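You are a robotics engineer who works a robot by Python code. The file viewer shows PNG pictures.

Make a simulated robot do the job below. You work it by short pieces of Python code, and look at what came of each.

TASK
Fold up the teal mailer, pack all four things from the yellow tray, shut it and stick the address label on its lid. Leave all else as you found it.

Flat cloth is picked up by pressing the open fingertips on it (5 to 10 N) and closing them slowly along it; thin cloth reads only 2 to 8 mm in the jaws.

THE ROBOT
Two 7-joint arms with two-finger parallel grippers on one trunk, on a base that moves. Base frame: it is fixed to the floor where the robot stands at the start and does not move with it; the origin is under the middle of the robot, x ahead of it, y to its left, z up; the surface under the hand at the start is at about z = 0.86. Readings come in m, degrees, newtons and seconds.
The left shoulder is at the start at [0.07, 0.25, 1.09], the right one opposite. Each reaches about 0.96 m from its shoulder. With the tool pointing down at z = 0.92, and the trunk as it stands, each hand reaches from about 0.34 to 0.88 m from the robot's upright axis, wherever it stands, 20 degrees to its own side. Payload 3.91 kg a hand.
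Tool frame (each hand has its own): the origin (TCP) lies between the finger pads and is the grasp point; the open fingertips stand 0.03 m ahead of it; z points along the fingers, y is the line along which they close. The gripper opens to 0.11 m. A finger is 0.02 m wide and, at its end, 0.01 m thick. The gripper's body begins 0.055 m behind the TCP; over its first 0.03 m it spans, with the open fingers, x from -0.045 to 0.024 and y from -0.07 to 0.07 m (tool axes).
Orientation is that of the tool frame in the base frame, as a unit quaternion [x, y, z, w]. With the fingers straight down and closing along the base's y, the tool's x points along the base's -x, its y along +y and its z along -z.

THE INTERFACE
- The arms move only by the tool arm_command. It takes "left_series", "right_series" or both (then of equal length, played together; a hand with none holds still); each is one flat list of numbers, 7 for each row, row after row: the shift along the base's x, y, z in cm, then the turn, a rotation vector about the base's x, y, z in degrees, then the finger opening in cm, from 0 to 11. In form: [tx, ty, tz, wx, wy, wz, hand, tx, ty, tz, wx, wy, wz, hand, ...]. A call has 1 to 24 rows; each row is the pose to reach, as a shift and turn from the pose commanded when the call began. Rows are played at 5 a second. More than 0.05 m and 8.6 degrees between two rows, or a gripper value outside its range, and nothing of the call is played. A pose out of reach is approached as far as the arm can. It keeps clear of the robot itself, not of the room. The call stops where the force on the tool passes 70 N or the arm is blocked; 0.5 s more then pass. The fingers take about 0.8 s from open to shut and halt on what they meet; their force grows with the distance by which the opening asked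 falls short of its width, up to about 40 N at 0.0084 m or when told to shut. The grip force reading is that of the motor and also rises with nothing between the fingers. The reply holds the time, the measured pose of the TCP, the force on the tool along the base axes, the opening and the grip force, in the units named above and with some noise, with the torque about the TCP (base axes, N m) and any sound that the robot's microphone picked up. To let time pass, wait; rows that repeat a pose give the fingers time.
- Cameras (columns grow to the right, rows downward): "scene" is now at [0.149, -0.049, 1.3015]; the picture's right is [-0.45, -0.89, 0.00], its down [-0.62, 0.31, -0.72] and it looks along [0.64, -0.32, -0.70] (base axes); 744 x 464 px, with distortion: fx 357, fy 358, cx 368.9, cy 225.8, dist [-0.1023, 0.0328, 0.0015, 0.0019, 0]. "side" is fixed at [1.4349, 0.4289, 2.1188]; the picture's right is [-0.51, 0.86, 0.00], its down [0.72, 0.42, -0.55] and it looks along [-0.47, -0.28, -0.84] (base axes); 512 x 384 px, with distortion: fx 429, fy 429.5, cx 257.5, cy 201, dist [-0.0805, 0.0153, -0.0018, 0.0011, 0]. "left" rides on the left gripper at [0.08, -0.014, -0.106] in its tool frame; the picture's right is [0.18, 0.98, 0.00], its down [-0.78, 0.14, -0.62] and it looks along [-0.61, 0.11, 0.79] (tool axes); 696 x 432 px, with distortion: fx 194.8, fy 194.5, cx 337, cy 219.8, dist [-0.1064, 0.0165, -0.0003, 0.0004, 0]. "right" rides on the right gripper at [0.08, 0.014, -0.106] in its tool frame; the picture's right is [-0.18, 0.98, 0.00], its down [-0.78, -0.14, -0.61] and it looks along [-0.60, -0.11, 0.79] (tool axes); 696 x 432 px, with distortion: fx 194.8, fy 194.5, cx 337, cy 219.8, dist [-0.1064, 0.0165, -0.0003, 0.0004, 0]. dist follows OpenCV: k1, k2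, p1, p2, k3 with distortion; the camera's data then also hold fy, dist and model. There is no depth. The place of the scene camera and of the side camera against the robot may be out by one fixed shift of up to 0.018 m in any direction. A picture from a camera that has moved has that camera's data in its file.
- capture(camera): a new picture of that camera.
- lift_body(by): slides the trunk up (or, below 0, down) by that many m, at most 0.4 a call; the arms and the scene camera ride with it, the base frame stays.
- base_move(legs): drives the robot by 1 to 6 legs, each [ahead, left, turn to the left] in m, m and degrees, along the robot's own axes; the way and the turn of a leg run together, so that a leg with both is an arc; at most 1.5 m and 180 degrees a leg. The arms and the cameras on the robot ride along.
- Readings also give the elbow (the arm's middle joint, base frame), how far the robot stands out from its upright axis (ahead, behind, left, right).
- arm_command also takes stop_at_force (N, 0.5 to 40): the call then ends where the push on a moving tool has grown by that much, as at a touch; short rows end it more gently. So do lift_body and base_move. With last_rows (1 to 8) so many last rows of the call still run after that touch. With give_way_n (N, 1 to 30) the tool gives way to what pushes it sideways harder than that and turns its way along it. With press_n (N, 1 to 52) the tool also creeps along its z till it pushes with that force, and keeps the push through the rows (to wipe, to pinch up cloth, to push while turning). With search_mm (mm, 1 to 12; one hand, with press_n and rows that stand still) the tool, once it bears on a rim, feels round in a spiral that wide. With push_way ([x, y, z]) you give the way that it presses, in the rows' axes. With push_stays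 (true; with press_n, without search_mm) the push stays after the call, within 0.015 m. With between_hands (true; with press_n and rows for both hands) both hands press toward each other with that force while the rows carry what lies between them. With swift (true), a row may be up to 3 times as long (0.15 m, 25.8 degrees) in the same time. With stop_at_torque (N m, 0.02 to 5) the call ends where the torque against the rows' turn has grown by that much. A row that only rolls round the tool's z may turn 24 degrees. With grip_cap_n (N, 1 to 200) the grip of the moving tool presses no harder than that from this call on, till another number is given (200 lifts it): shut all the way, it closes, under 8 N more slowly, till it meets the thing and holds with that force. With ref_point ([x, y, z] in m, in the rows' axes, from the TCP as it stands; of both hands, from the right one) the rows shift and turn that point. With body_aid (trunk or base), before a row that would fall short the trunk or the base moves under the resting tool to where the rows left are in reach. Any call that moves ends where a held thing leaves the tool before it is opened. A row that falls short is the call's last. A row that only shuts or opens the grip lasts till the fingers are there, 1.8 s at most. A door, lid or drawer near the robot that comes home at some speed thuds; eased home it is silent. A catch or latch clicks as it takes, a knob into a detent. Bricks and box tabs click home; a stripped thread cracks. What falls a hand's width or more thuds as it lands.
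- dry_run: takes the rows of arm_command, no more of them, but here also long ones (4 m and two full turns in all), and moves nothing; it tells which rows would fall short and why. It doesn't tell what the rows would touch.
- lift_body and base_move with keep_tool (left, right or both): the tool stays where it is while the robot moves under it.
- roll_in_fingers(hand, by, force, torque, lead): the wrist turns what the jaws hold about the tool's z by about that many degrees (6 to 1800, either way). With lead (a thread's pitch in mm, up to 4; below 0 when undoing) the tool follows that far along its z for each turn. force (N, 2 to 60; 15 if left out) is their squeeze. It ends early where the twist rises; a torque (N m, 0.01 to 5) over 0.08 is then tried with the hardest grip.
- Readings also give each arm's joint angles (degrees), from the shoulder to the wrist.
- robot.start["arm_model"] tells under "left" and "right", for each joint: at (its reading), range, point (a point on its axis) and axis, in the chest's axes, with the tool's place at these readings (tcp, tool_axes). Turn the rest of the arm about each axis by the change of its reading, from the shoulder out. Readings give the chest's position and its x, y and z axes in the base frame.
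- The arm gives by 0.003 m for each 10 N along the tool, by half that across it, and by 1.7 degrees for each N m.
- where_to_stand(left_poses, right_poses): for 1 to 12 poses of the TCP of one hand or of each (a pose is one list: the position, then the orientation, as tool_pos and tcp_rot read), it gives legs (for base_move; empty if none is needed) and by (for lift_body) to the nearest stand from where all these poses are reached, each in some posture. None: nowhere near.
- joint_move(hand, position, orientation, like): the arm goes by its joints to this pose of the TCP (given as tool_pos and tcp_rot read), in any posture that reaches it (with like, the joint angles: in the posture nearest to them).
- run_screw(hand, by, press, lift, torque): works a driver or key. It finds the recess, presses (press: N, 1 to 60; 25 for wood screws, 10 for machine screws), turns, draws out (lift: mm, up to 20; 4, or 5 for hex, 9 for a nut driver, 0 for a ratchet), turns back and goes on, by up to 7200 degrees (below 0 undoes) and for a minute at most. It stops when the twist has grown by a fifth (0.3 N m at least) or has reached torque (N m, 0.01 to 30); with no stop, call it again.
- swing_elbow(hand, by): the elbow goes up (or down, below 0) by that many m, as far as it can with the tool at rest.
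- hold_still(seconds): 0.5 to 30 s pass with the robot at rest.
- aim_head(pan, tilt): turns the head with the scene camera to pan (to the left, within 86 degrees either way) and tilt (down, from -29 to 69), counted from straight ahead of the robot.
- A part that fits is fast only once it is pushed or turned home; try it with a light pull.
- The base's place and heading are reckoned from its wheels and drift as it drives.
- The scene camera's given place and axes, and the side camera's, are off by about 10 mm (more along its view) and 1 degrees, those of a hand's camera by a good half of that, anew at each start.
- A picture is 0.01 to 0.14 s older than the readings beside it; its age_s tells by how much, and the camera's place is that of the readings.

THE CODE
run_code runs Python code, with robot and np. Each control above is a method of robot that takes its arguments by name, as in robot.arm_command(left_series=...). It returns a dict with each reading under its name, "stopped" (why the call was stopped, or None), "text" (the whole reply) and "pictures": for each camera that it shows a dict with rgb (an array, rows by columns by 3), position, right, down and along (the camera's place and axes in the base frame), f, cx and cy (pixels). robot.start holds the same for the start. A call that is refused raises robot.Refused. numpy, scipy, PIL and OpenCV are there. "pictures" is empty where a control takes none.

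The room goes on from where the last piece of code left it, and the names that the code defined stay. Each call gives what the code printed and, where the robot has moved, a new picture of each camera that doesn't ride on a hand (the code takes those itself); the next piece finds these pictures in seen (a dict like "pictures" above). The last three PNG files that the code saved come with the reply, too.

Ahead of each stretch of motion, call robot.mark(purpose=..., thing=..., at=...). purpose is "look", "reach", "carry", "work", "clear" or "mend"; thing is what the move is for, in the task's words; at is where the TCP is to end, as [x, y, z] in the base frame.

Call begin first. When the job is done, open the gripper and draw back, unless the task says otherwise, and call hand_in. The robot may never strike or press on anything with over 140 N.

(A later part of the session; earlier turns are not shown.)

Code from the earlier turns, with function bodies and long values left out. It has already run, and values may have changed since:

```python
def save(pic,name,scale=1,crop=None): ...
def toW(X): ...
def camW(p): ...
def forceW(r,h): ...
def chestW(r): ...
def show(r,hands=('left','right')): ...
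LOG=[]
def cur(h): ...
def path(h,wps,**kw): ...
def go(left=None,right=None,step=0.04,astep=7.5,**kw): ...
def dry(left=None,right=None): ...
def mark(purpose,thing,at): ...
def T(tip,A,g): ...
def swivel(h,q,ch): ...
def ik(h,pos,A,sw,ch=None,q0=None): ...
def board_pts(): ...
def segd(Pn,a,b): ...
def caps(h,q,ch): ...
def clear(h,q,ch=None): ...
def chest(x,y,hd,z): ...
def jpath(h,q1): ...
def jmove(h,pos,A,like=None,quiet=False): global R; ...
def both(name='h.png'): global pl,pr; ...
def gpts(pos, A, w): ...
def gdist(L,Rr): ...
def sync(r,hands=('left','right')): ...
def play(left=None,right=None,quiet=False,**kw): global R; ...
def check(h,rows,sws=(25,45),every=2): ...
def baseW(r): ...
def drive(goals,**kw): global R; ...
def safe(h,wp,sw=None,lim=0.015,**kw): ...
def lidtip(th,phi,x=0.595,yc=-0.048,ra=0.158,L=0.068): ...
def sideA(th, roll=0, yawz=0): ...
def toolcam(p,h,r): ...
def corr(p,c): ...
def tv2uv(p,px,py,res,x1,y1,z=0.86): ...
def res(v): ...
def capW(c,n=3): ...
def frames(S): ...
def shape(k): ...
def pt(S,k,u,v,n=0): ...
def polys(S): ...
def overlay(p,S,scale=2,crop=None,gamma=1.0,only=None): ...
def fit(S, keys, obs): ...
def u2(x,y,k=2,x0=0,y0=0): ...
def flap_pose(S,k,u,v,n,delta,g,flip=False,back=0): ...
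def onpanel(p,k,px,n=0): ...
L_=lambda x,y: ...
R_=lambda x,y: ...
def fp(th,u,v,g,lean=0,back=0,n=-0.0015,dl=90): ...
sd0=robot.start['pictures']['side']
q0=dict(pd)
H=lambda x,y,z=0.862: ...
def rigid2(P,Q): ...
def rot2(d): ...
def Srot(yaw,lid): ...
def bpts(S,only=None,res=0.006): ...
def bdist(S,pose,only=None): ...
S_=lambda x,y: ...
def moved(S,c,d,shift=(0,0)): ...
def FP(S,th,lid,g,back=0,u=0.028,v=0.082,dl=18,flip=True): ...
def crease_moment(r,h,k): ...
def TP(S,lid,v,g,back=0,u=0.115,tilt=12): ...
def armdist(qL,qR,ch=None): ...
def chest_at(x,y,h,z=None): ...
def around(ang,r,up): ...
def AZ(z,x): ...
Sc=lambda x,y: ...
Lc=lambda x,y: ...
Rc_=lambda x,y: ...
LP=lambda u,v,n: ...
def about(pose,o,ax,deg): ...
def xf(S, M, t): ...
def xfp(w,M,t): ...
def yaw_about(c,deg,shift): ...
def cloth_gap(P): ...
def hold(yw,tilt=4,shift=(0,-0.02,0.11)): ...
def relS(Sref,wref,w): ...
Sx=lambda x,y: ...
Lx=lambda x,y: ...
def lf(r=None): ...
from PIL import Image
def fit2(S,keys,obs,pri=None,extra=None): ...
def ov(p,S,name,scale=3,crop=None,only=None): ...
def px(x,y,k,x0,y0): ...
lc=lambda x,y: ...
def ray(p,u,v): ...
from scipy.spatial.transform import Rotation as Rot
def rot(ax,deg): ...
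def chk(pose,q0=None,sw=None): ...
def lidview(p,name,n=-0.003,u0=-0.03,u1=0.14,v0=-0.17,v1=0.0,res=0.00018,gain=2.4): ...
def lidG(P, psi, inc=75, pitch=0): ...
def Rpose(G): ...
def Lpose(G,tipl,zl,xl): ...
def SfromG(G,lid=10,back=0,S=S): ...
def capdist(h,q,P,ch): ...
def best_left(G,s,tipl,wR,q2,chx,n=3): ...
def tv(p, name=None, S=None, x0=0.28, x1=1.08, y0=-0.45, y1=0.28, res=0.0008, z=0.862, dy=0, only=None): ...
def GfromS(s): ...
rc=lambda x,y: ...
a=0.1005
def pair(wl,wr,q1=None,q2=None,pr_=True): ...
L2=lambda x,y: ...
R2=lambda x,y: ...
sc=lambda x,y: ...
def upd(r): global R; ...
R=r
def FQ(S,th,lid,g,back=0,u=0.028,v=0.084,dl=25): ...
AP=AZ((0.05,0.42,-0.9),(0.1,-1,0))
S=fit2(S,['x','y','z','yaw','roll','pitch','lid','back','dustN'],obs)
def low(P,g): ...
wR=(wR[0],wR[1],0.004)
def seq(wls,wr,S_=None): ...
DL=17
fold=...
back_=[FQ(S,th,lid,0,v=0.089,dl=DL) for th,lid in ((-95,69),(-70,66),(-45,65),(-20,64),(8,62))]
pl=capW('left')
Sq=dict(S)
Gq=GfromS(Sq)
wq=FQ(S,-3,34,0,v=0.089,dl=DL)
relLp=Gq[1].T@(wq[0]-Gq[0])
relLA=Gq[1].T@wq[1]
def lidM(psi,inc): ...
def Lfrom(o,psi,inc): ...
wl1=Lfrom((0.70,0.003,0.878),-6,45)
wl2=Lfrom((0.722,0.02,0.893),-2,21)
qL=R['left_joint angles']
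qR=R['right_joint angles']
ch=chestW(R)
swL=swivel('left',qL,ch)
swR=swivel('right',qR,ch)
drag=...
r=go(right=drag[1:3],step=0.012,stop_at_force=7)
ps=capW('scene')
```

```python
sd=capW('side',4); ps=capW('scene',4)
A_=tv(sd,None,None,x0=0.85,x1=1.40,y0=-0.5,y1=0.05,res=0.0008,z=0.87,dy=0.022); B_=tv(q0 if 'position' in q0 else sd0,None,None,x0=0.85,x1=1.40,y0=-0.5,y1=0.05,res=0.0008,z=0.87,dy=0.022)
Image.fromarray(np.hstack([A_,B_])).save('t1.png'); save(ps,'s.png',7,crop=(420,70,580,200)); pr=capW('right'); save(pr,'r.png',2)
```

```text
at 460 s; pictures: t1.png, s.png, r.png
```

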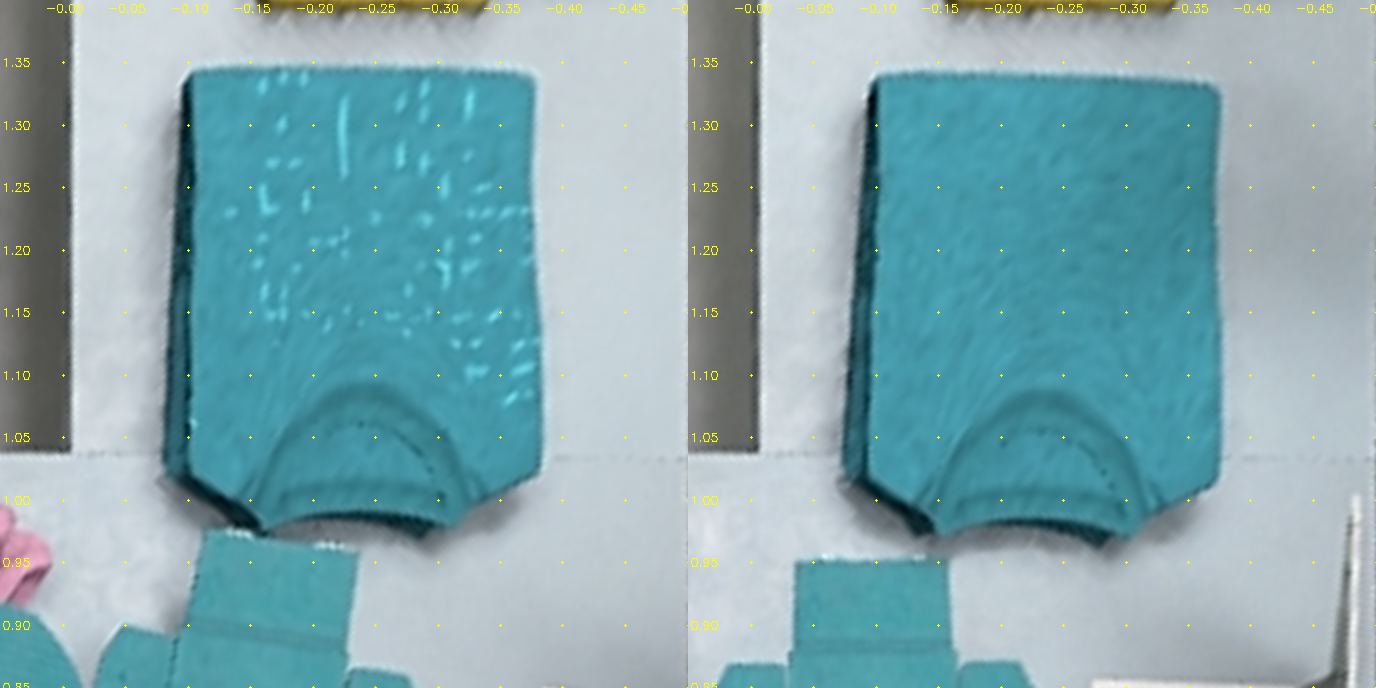

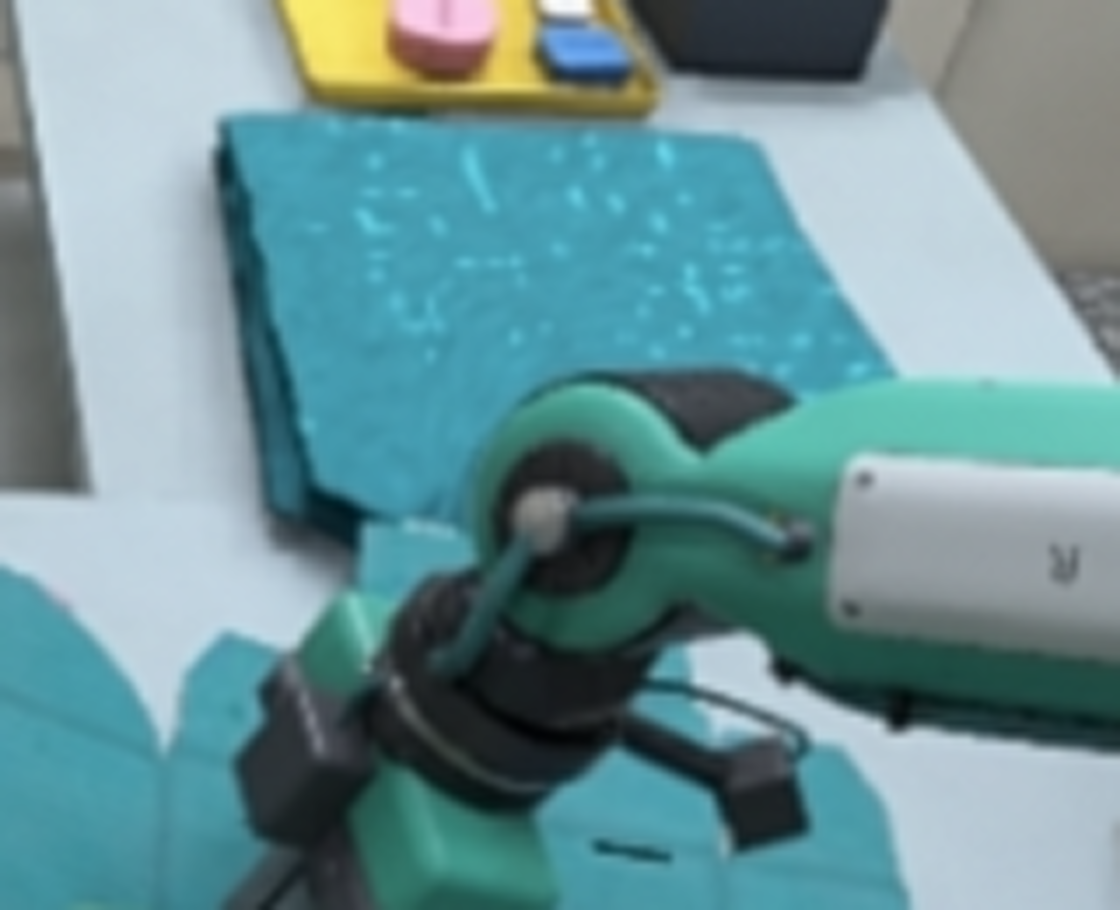

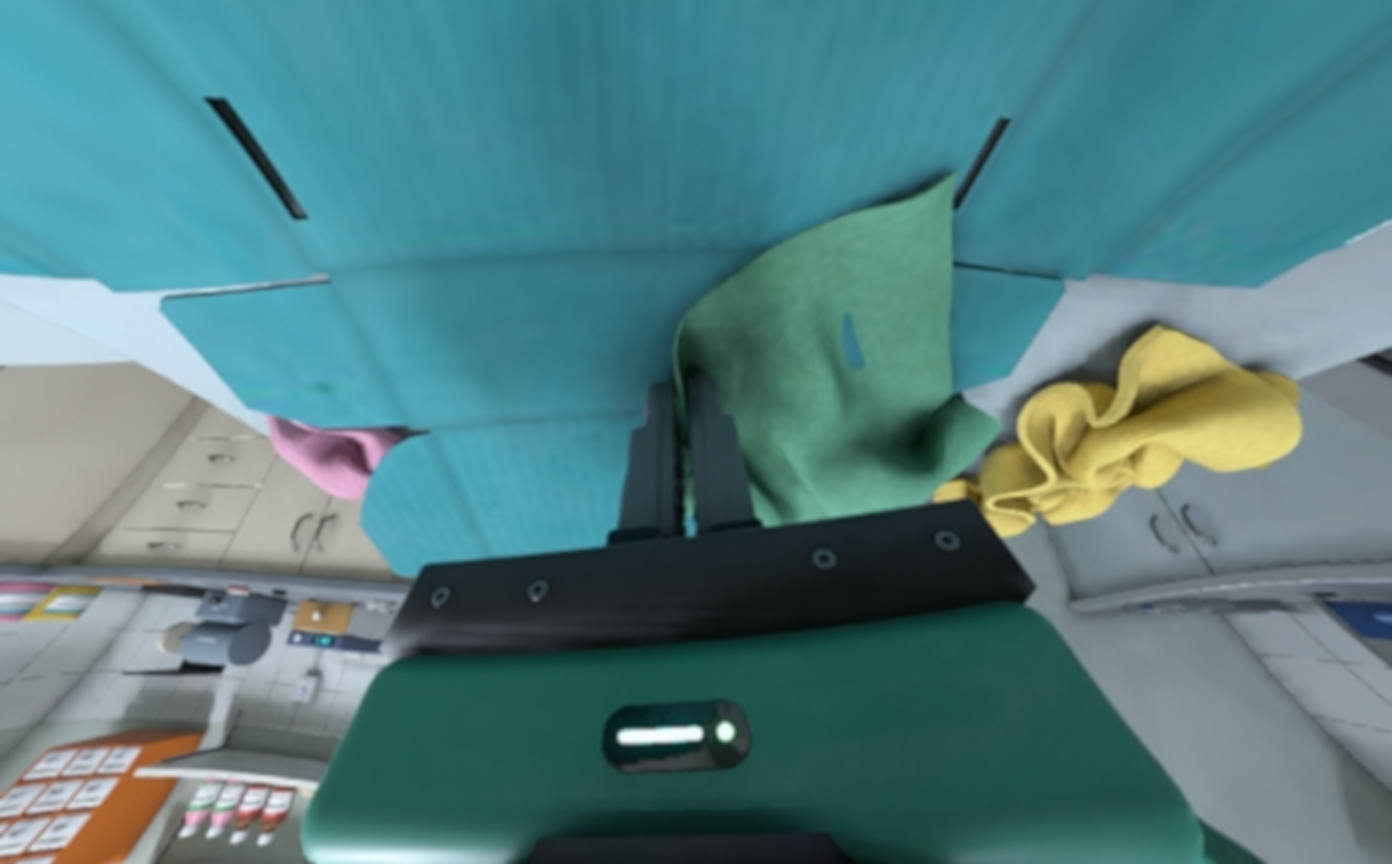

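```python
pl=capW('left',10)
sc=lambda x,y:px(x,y,5,330,130)
obs=[(ps,'base',(-a,0.035,0),sc(763,652),1),(ps,'base',(-a,-0.035,0),sc(926,676),1),(ps,'base',(a,-0.035,0),sc(902,308),1),(ps,'front',(0.067,-0.1045,0),sc(1148,720),1),(ps,'back',(0.067,0.1045,0),sc(567,237),1),(ps,'front',(0.067,0.1045,0),sc(1095,335),1),
(ps,'lid',(0.128,0.1,0),sc(326,150),1),(ps,'lid',(0.128,-0.1,0),sc(268,492),1),(pl,'lid',(0.128,-0.1,-0.0015),L2(705,336),1),
(pr,'base',(0.1065,0.0675,0),px(328,279,2,0,0),1),(pr,'base',(-0.1065,0.0675,0),px(955,264,2,0,0),1),(pr,'back',(0.067,0.1045,0),px(428,431,2,0,0),1),(pr,'base',(a,0.035,0),px(257,157,2,0,0),1),(pr,'base',(-a,0.035,0),px(980,163,2,0,0),1)]
S.update(lid=15,dustN=-3,z=0.88,roll=5)
S=fit2(S,['x','y','z','yaw','roll','pitch','lid','back','front'],obs,pri={'front':5})
print(LP(0,-0.1,0).round(4),LP(0,0.1,0).round(4),LP(0.128,-0.1,0).round(4),pt(S,'back',0,0,0).round(4),pt(S,'front',0.067,0,0).round(4))
im=overlay(pl,S,scale=8,crop=(290,40,400,230),gamma=0.55,only=['lid','back','base']); Image.fromarray(im).rotate(-90,expand=True).save('o.png')
```

```text
{'x': 0.6974, 'y': -0.129, 'z': 0.8815, 'yaw': -6.9056, 'roll': 5.1474, 'pitch': -6.6184, 'lid': 9.9175, 'back': 6.342, 'front': 3.6539}
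res [ 0.1 -1.4 -0.9 -0.5 -1.3  0.9 -0.  -0.6 -0.7 -0.6 -0.5  0.6 -0.4 -1.
 -0.7  1.  -1.3  5.5 -5.  -2.  -4.  -0.1 -8.1 -4.1  3.2  1.8  3.3  2.
  0.7]
[0.6133 0.0156 0.8893] [ 0.8104 -0.0093  0.9124] [0.6229 0.1345 0.9358] [ 0.7052 -0.0622  0.8876] [ 0.6815 -0.2622  0.8737]
at 460 s; pictures: o.png
```

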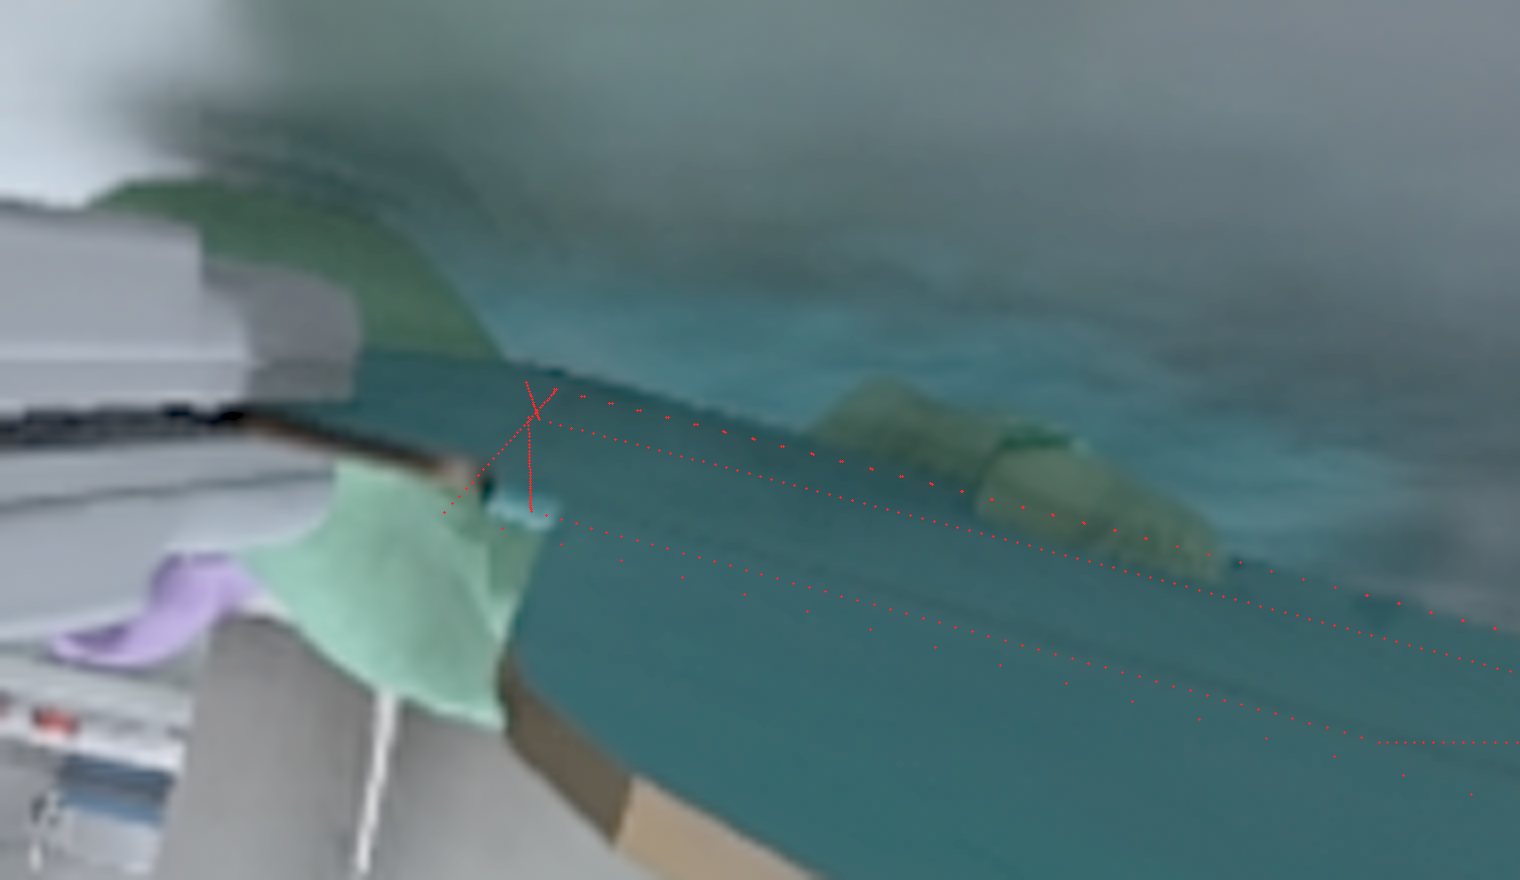

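```python
pR,AR,_=cur('right'); tip=pR+0.03*AR[:,2]; print(tip.round(4))
def hgt(x,y,S_=None):
    s=S_ or S; P=bpts(s,only=['lid','back','base','front'],res=0.004); i=np.argmin((P[:,0]-x)**2+(P[:,1]-y)**2); return P[i,2]
print([round(hgt(x,y),4) for x,y in ((0.697,-0.012),(0.715,-0.032),(0.735,-0.055))])
wp=[T((0.716,-0.032,0.907),AR,0),T((0.737,-0.056,0.906),AR,0)]
safe('right',wp)
mark('mend','green cloth caught in the teal mailer',wp[-1][0])
r=go(right=wp,step=0.008,stop_at_force=18)
print(forceW(r,'left').round(1),r['left_wrist_torque'])
pl=capW('left',6); im=overlay(pl,S,scale=8,crop=(290,40,400,230),gamma=0.55,only=['lid','back']); Image.fromarray(im).rotate(-90,expand=True).save('o.png')
ps=capW('scene'); save(ps,'s.png',5,crop=(330,130,620,370))
```

```text
[ 0.6974 -0.0133  0.9069]
[np.float64(0.8961), np.float64(0.8951), np.float64(0.8933)]
safe right clear 0.031 ik trouble False q [  83.   34. -110.   63.  -63.   54.  104.]
t 462.4 stopped: stopped in row 5 (right hand): the force on the tool changed by as much as was asked; the commanded pose now lies on the row's line, as far along as the tool got
  right tcp [ 0.7075 -0.0329  0.9329] tip [ 0.7085 -0.0216  0.9051] z [ 0.03  0.38 -0.93] F [-1.6  5.7 -0.5] T [ 0.15  0.04 -0.01] w 0.0039 gf 40.0 
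     elbow [ 0.42 -0.3   1.26] [83.5, 35.5, -110.1, 72.0, -67.6, 51.4, 111.5]
  >> right joints allow a turn about the tool's z of: [80.0, -280.0]
  >> stopped in row 5 (right hand): the force on the tool changed by as much as was asked; the commanded pose now lies on the row's line, as far along as the tool got
[ 1.9 -5.6  0.1] [0.08, -0.04, -0.39]
at 462 s; pictures: scene, side, o.png, s.png
```

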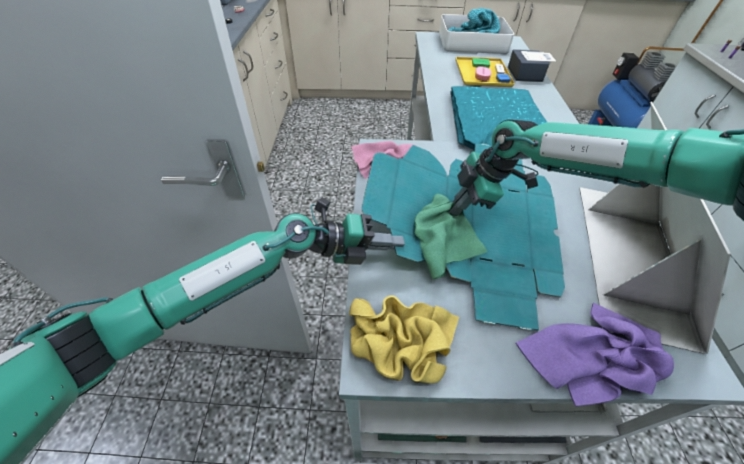

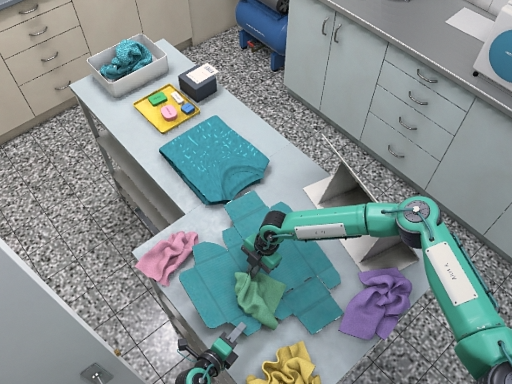

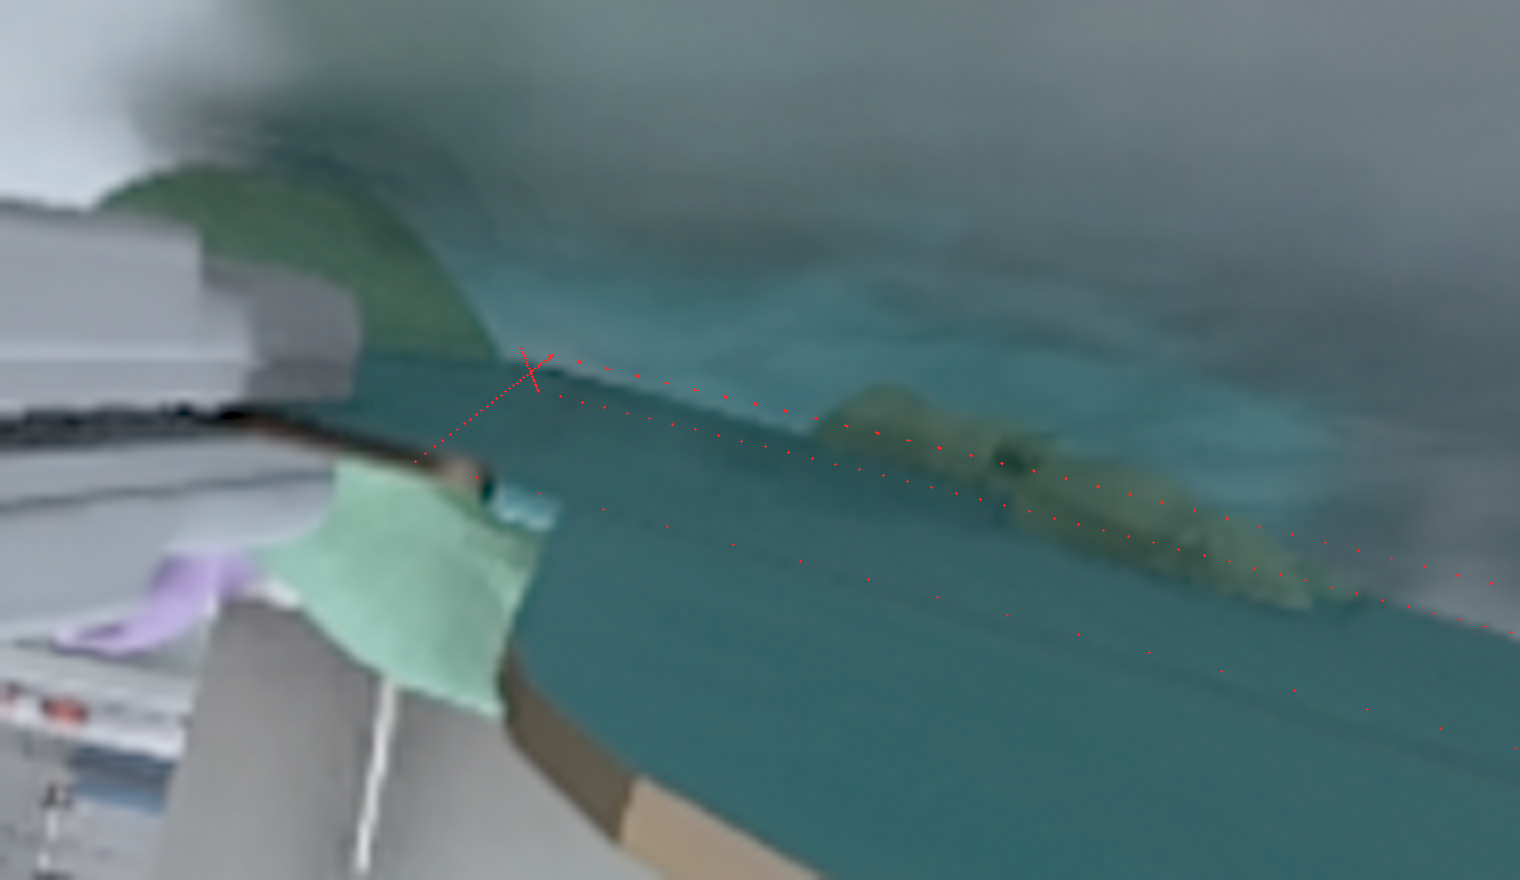

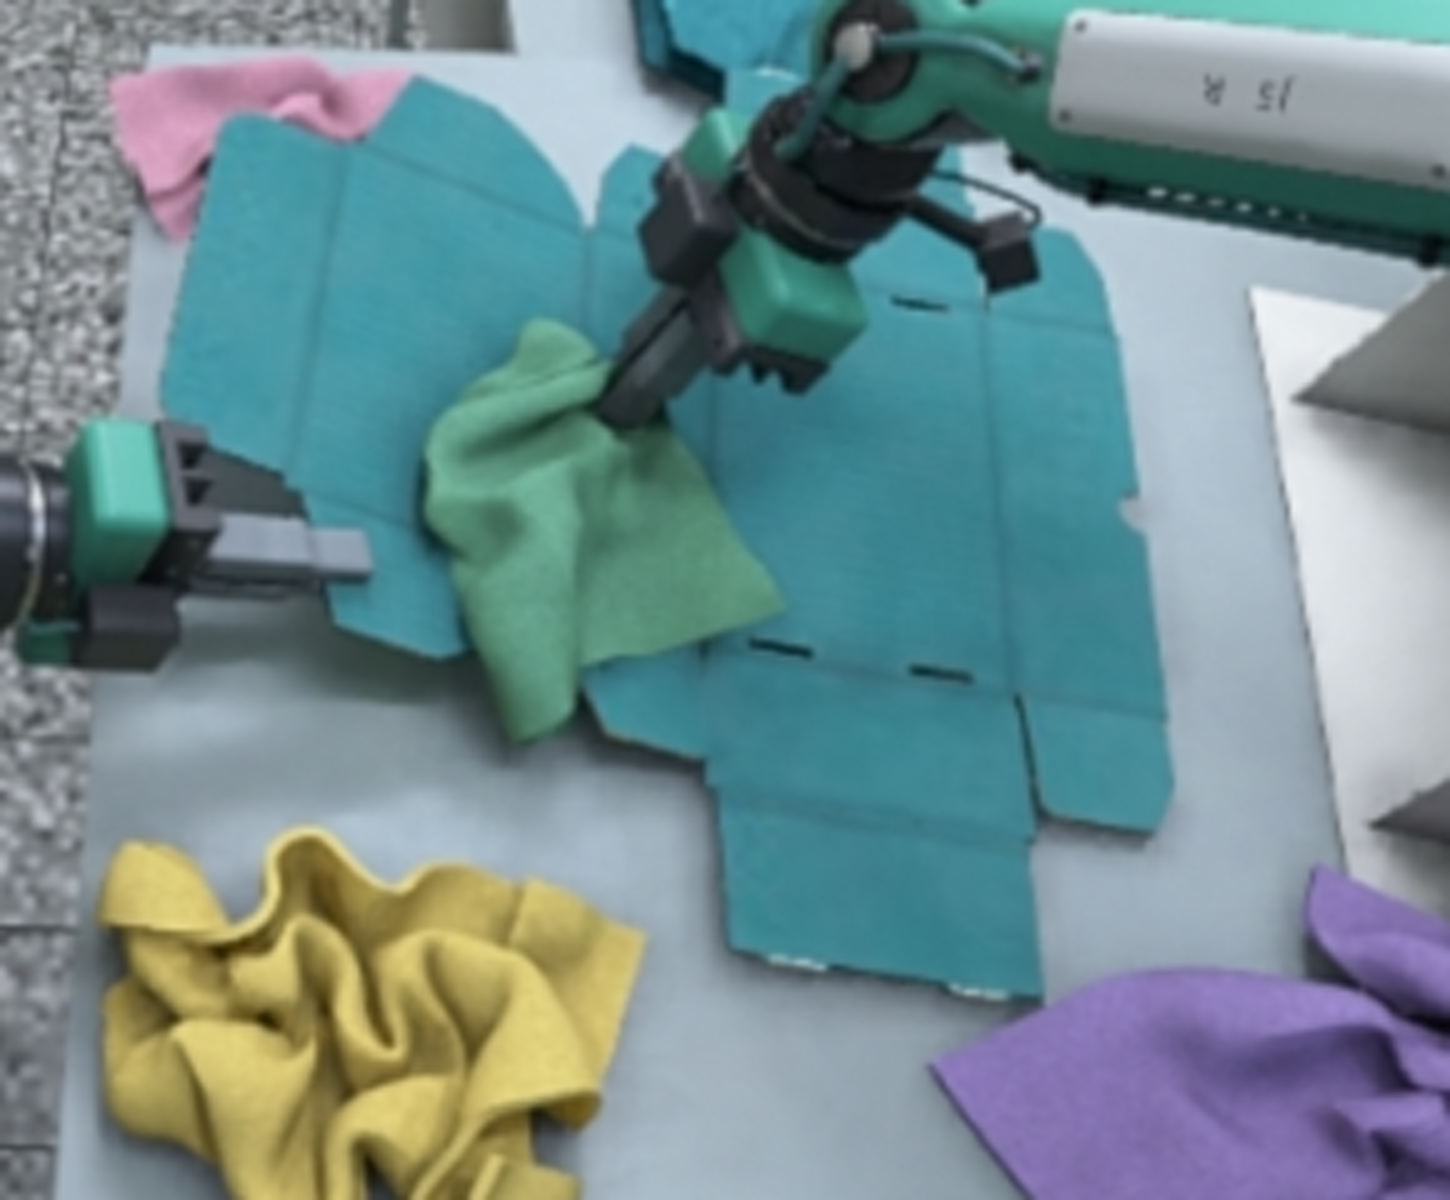

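```python
pr=capW('right'); pl=capW('left'); both('a.png'); save(ps,'s.png',6,crop=(350,130,580,345))
```

```text
at 462 s; pictures: a.png, s.png
```

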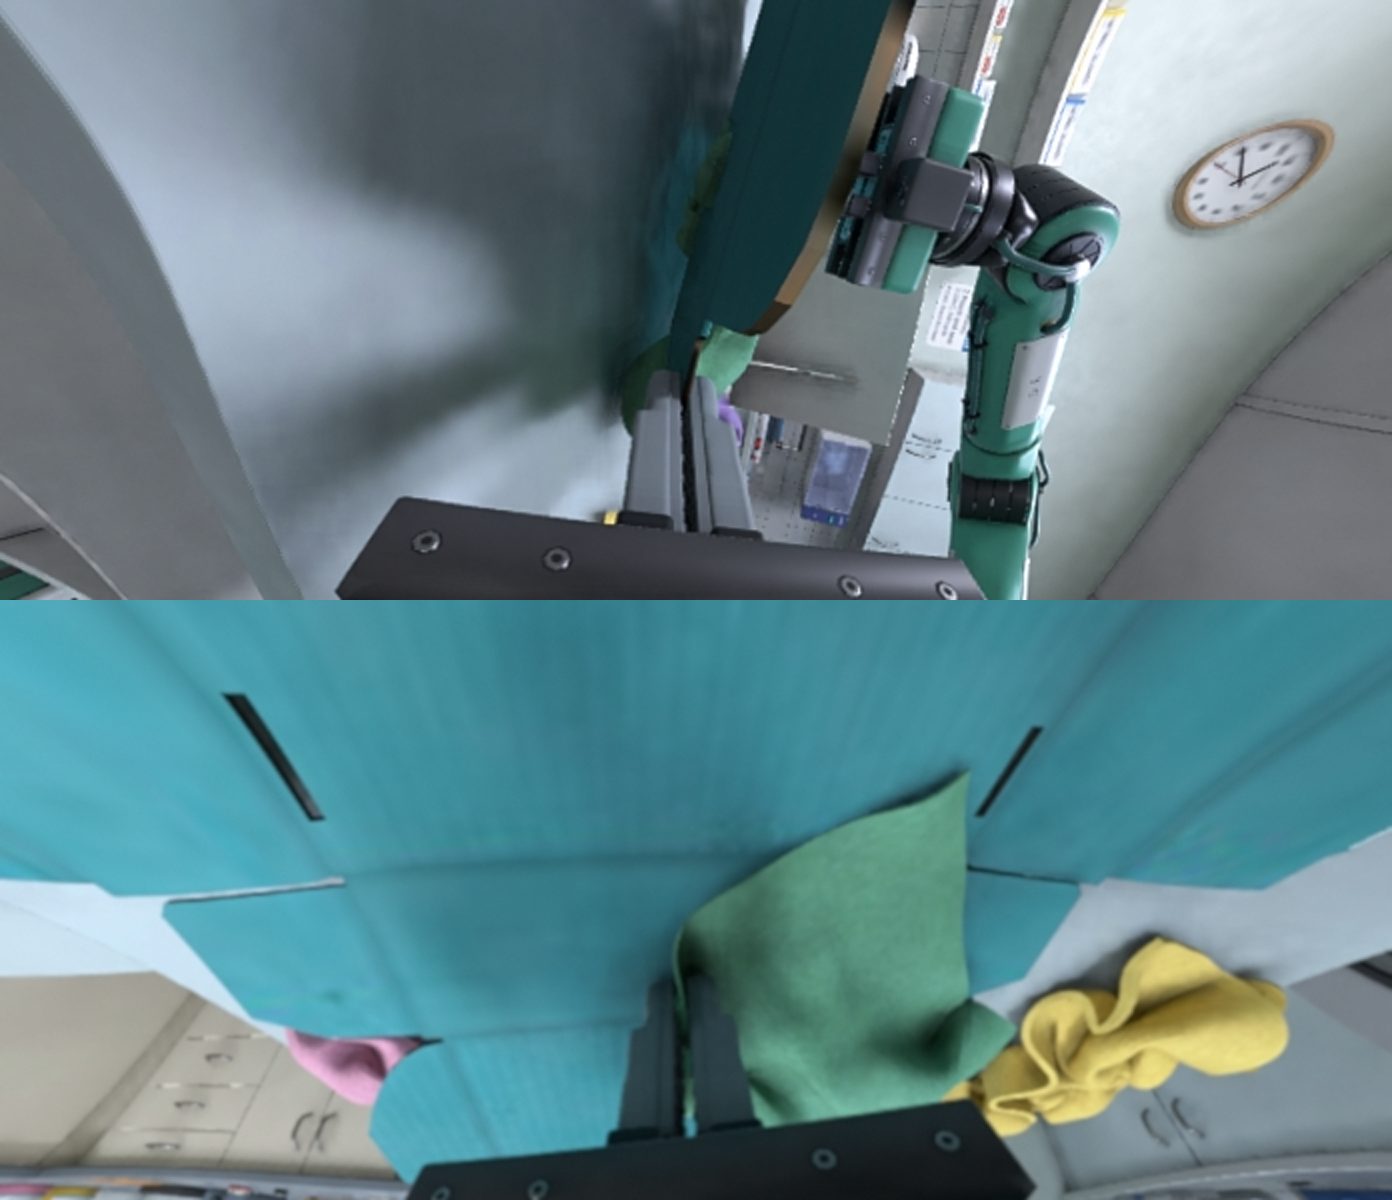

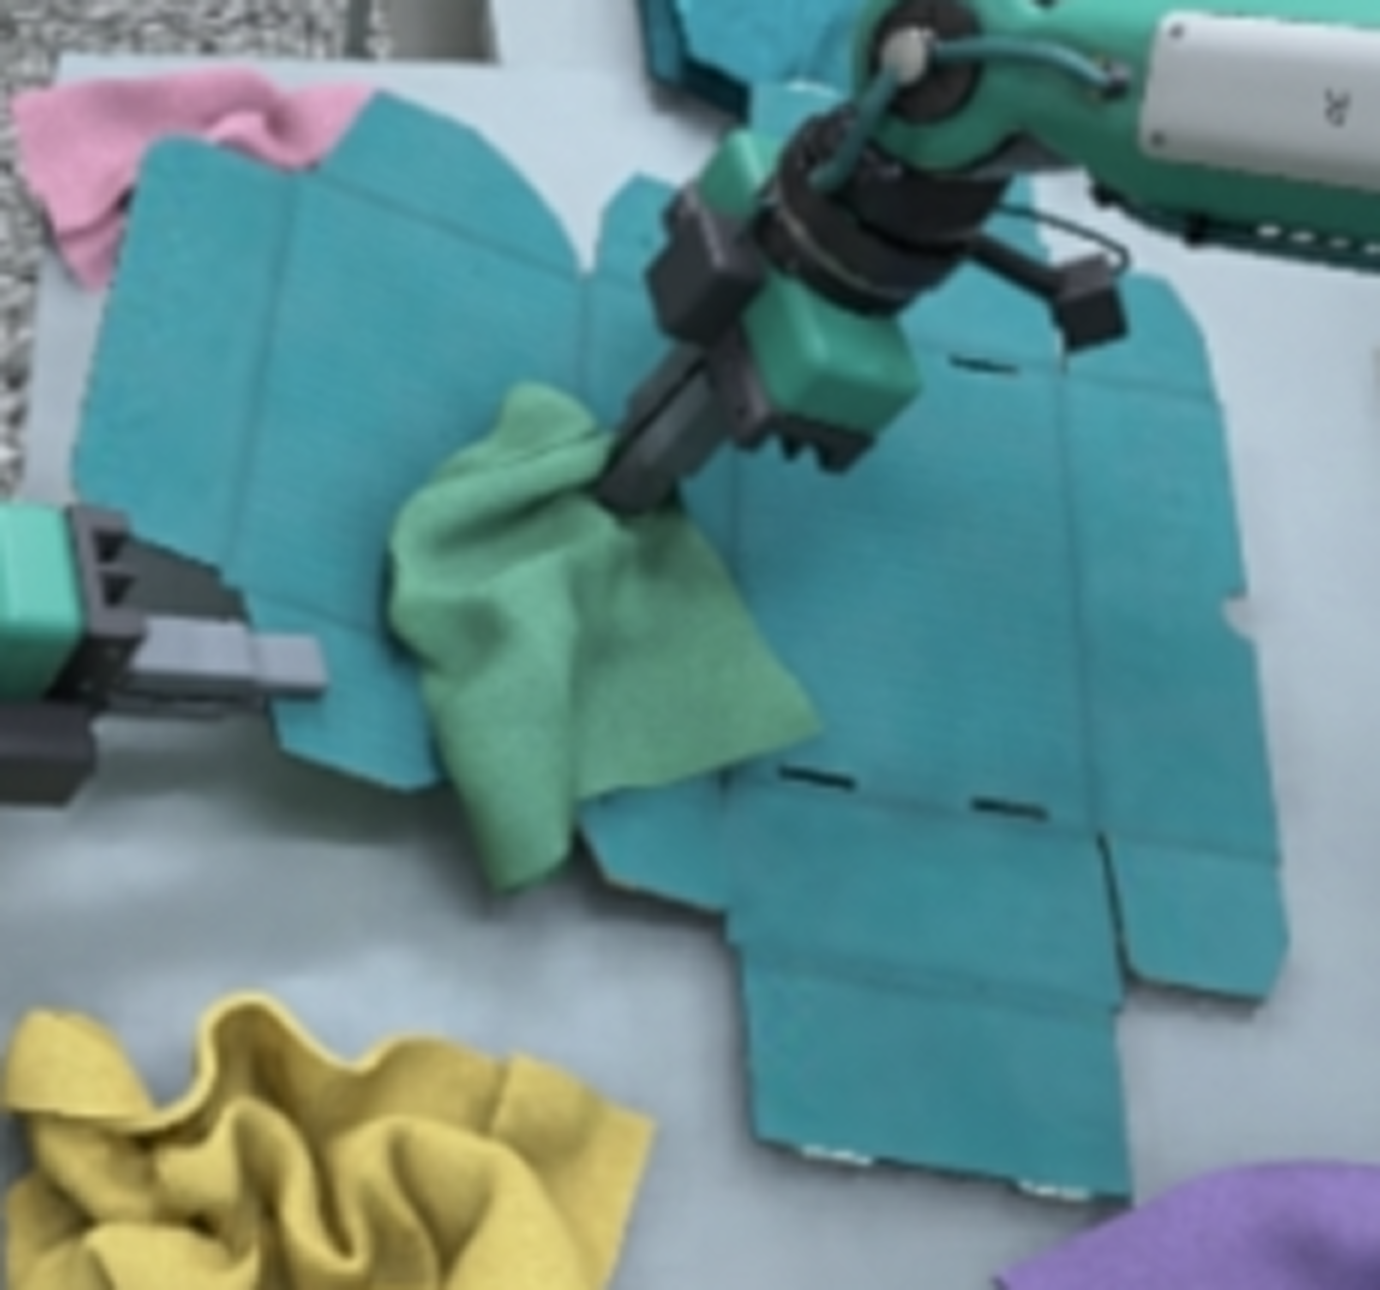

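```python
sc=lambda x,y:px(x,y,6,350,130)
pL,AL,_=cur('left'); pLm=toW(np.array(R['left_tool_pos']))
obs=[(ps,'base',(-a,0.035,0),sc(817,778),1),(ps,'base',(-a,-0.035,0),sc(1008,809),1),(ps,'base',(a,-0.035,0),sc(983,365),1),(ps,'front',(0.067,-0.1045,0),sc(1279,860),1),(ps,'back',(0.067,0.1045,0),sc(587,273),1),(ps,'front',(0.067,0.1045,0),sc(1222,402),1),
(ps,'lid',(0.128,0.1,0),sc(300,174),1),(ps,'lid',(0.128,-0.1,0),sc(222,583),1),(pl,'lid',(0.128,-0.1,-0.0015),L2(705,336),1),
(pr,'base',(0.1065,0.0675,0),R2(343,881),0.5),(pr,'base',(-0.1065,0.0675,0),R2(969,868),0.5),(pr,'back',(0.067,0.1045,0),R2(440,1041),0.5),(pr,'base',(a,0.035,0),R2(278,762),0.3),(pr,'base',(-a,0.035,0),R2(1008,775),0.3),(ps,'dustN',(0.057,0.103,0),sc(281,748),1)]
def ex(s):
    o=pt(s,'dustN',0,0,-0.0015); n=pt(s,'dustN',0,0,0.9985)-o
    return [(pLm-o)@n/0.001,n@AL[:,0]/0.02,n@AL[:,2]/0.02]
S=fit2(S,['x','y','z','yaw','roll','pitch','lid','back','front','dustN'],obs,pri={'front':5},extra=ex)
print(LP(0,-0.1,0).round(4),LP(0,0.1,0).round(4),LP(0.128,-0.1,0).round(4),pt(S,'back',0,0,0).round(4),pt(S,'front',0.067,0,0).round(4), pL,pLm)
print([pt(S,k,0.066,v,0).round(3) for k in ('innN','innF') for v in (-0.06,0.06)])
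G=GfromS(S); relLp=G[1].T@(pL-G[0]); relLA=G[1].T@AL; print(relLp.round(4),relLA.round(2), G[1].round(2))
```

```text
{'x': 0.6979, 'y': -0.1372, 'z': 0.8836, 'yaw': -7.794, 'roll': 3.447, 'pitch': -7.5287, 'lid': 7.0491, 'back': 10.857, 'front': 2.0759, 'dustN': 5.7825}
res [-0.5 -1.  -0.4 -0.6 -0.2  0.6  0.1 -0.  -0.6 -0.4 -0.3 -0.3 -0.6 -2.1
 -0.3  0.7 -0.9  1.3 -1.3 -0.8 -0.3  0.2 -3.4 -1.8  1.2 -0.2  1.1  0.4
 -1.7  0.2 -0.3 -1.2 -0.3 -0.1]
[0.6156 0.008  0.891 ] [ 0.8119 -0.0197  0.9172] [0.6261 0.1269 0.9373] [ 0.7068 -0.0704  0.8877] [ 0.6799 -0.2704  0.878 ] [0.5893 0.1358 0.932 ] [0.5921 0.1242 0.9307]
[array([ 0.446, -0.163,  0.856]), array([ 0.462, -0.044,  0.863]), array([ 0.933, -0.231,  0.912]), array([ 0.949, -0.112,  0.92 ])]
[ 0.1313 -0.1381 -0.0016] [[ 0.34  0.   -0.94]
 [ 0.93  0.11  0.34]
 [-0.1   0.99 -0.04]] [[ 0.08  0.98 -0.17]
 [ 0.93 -0.14 -0.34]
 [ 0.36  0.13  0.92]]
at 462 s; pictures: none, as the robot has not moved
```

```python
sync(R); pL,AL,_=cur('left'); print(pL,pLm, cur('right')[0], toW(np.array(R['right_tool_pos'])))
relLp=G[1].T@(pL-G[0]); relLA=G[1].T@AL; print(relLp.round(4))
from scipy.spatial.transform import Slerp
Gt=(np.array([0.715,0.0,0.885]),lidM(-5,82))
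def Gi(G0,G1,t):
    D=np.diag([1,-1,1.]) if np.linalg.det(G0[1])<0 else np.eye(3)
    M=Slerp([0,1],Rot.from_matrix([G0[1]@D,G1[1]@D]))(t).as_matrix()@D
    return (G0[0]*(1-t)+G1[0]*t,M)
Lw=lambda G_:(G_[0]+G_[1]@relLp,G_[1]@relLA,0)
wls=[Lw(Gi(G,Gt,t)) for t in (0.25,0.5,0.75,1)]
AQ=AZ((0.1,0.58,-0.81),(0.1,-1,0))
def footpt(v,d=0.019,h=0.012,G_=None):
    G_=G_ or Gt; e=G_[1][:,1]; f=np.array([e[1],-e[0],0]); return G_[0]+e*v+f*d+np.array([0,0,h])
wr0=T(footpt(-0.015),AQ,0)
qL=R['left_joint angles']; qR=R['right_joint angles']; ch=chestW(R); swL=swivel('left',qL,ch); swR=swivel('right',qR,ch); print(swL,swR)
St=SfromG(Gt,lid=76); print({k:round(St[k],3) for k in ('x','y','z','yaw','roll','pitch')}, bpts(St)[:,2].min())
for w in wls[1:]: pair(w,wr0)
for v in (-0.06,-0.10,-0.14,-0.18,-0.22):
    w=T(footpt(v,h=0.014),AQ,0); print(v,(w[0]+0.03*AQ[:,2]).round(3),bdist(St,w,only=['lid','tuck','dustN'])[0],end=' '); pair(wls[-1],w)
```

```text
[0.5913 0.1264 0.9307] [0.5921 0.1242 0.9307] [ 0.7081 -0.0352  0.9331] [ 0.7075 -0.0329  0.9329]
[ 0.1223 -0.135   0.    ]
-32.27987283129081 17.15938579357135
{'x': np.float64(0.703), 'y': np.float64(-0.133), 'z': np.float64(0.871), 'yaw': np.float64(-5.0), 'roll': np.float64(6.0), 'pitch': np.float64(-0.0)} 0.8568818432344754
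[  51.   19.  -67.   96. -124.   57.   66.] 0.0 [  79.   40. -109.   73.  -53.   41.   94.] 0.0 arm 0.14 g 0.099 door 0.221 board 0.03
[  56.   11.  -70.   93. -131.   75.   73.] 0.0 [  79.   40. -109.   73.  -53.   41.   94.] 0.0 arm 0.106 g 0.075 door 0.239 board 0.03
[  60.    0.  -72.   85. -136.   90.   74.] 0.0 [  79.   40. -109.   73.  -53.   41.   94.] 0.0 arm 0.071 g 0.048 door 0.254 board 0.03
-0.06 [ 0.654 -0.014  0.899] 0.011 [  60.    0.  -72.   85. -136.   90.   74.] 0.0 [  80.   45. -110.   84.  -59.   37.  101.] 0.0 arm 0.046 g 0.031 door 0.254 board 0.022
-0.1 [ 0.614 -0.01   0.899] 0.011 [  60.    0.  -72.   85. -136.   90.   74.] 0.0 [  80.   48. -112.   92.  -66.   34.  108.] 0.0 arm 0.034 g 0.021 door 0.254 board 0.015
-0.14 [ 0.574 -0.007  0.899] 0.02 [  60.    0.  -72.   85. -136.   90.   74.] 0.0 [  80.   51. -113.  100.  -74.   31.  115.] 0.0 arm 0.022 g 0.011 door 0.254 board 0.009
-0.18 [ 0.534 -0.003  0.899] 0.042 [  60.    0.  -72.   85. -136.   90.   74.] 0.0 [  80.   54. -114.  107.  -82.   29.  123.] 0.0 arm 0.014 g 0.008 door 0.254 board 0.007
-0.22 [0.494 0.    0.899] 0.062 [  60.    0.  -72.   85. -136.   90.   74.] 0.0 [  80.   57. -116.  113.  -92.   28.  132.] 0.0 arm 0.013 g 0.008 door 0.254 board 0.013
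at 462 s; pictures: none, as the robot has not moved
```

```python
def Lw(G_,dth=0):
    # left hand for lid frame G_, flap turned by dth from the fitted angle (below 0: outward)
    c=np.array([0,-0.1,-0.0015]); M=rot([1,0,0],dth)
    if (M@np.array([0,-1,0.]))[2]*dth<0: M=M.T
    return (G_[0]+G_[1]@(c+M@(relLp-c)),G_[1]@M@relLA,0)
Gt=(np.array([0.715,0.004,0.880]),lidM(-5,74)); St=SfromG(Gt,lid=70); St['dustN']=-15
wls=[Lw(Gi(G,Gt,t),-21*t) for t in (0.25,0.5,0.75,1)]
AQ=AZ((0.12,0.56,-0.82),(0.1,-1,0)); wr0=T(footpt(-0.015),AQ,0)
swR0=swR; swR=swR0+12
pair(wls[-1],wr0)
for v in (-0.06,-0.10,-0.14,-0.18,-0.22):
    w=T(footpt(v,h=0.014),AQ,0); print(v,(w[0]+0.03*AQ[:,2]).round(3),bdist(St,w,only=['lid','tuck','dustN'])[0],end=' '); pair(wls[-1],w)
print(bpts(St)[:,2].min(),[pt(St,k,0.066,v,0).round(3) for k in ('innN','innF') for v in (-0.06,0.06)])
```

```text
[  57.   10.  -70.   91. -130.   76.   51.] 0.0 [  87.   37. -124.   74.  -40.   34.   88.] 0.0 arm 0.103 g 0.065 door 0.236 board 0.063
-0.06 [ 0.654 -0.01   0.894] 0.014 [  57.   10.  -70.   91. -130.   76.   51.] 0.0 [  89.   40. -126.   85.  -47.   29.   95.] 0.0 arm 0.08 g 0.057 door 0.236 board 0.056
-0.1 [ 0.614 -0.006  0.894] 0.014 [  57.   10.  -70.   91. -130.   76.   51.] 0.0 [  91.   43. -128.   93.  -55.   25.  103.] 0.0 arm 0.068 g 0.051 door 0.236 board 0.05
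-0.14 [ 0.574 -0.003  0.894] 0.02 [  57.   10.  -70.   91. -130.   76.   51.] 0.0 [  92.   46. -130.  101.  -65.   21.  113.] 0.0 arm 0.057 g 0.047 door 0.236 board 0.045
-0.18 [0.534 0.001 0.894] 0.04 [  57.   10.  -70.   91. -130.   76.   51.] 0.0 [  92.   48. -132.  108.  -79.   19.  126.] 0.0 arm 0.046 g 0.045 door 0.236 board 0.039
-0.22 [0.494 0.004 0.894] 0.069 [  57.   10.  -70.   91. -130.   76.   51.] 0.0 [  93.   50. -134.  114.  -95.   17.  141.] 0.0 arm 0.043 g 0.05 door 0.236 board 0.038
0.8612355083855937 [array([ 0.452, -0.168,  0.875]), array([ 0.462, -0.049,  0.883]), array([ 0.945, -0.211,  0.866]), array([ 0.955, -0.092,  0.875])]
at 462 s; pictures: none, as the robot has not moved
```

```python
def elbow(h,by):
    global R
    r=robot.swing_elbow(hand=h,by=by); R=r; LOG.append(r); print('elbow',toW(np.array(r[h+'_elbow'])).round(3),r['stopped']); return r
def both_sync(r): sync(r)
pull=[T(footpt(v,h=0.014),AQ,0) for v in (-0.06,-0.125)]
mark('mend','green cloth caught in the lid crease',pull[-1][0])
elbow('right',0.045)
safe('right',[wr0]+pull)
r=go(left=wls,right=[wr0],step=0.015,astep=6,quiet=True)
print(forceW(r,'left').round(1),forceW(r,'right').round(1))
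plA=capW('left')
r=go(right=pull,step=0.012,stop_at_force=12)
print(forceW(r,'left').round(1),r['left_wrist_torque'],clear('right',r['right_joint angles'])[0])
both('a.png'); save(plA,'l.png',4,crop=(200,20,480,280)); ps=capW('scene'); save(ps,'s.png',5,crop=(330,130,620,370))
```

```text
elbow [ 0.434 -0.282  1.307] None
safe right clear 0.023 ik trouble False q [  93.   44. -132.   98.  -59.   21.  107.]
[-1.1  2.2  5.1] [ 2.2 -1.1 -1.4]
t 467.8 stopped: stopped in row 3 (right hand): the force on the tool changed by as much as was asked; the commanded pose now lies on the row's line, as far along as the tool got
  right tcp [ 0.6809 -0.0329  0.9177] tip [ 0.6853 -0.0166  0.8929] z [ 0.15  0.54 -0.83] F [ 2.4 -1.2  1.3] T [ 0.01 -0.04 -0.08] w 0.0039 gf 39.8 
     elbow [ 0.41 -0.33  1.28] [86.2, 40.3, -120.1, 80.4, -52.8, 32.1, 98.5]
  >> right joints allow a turn about the tool's z of: [100.0, -280.0]
  >> stopped in row 3 (right hand): the force on the tool changed by as much as was asked; the commanded pose now lies on the row's line, as far along as the tool got
[-3.4  2.3  3.9] [0.24, 0.23, -0.02] [0.072 0.05  0.198 0.254 0.224]
at 468 s; pictures: scene, side, a.png, l.png, s.png
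```

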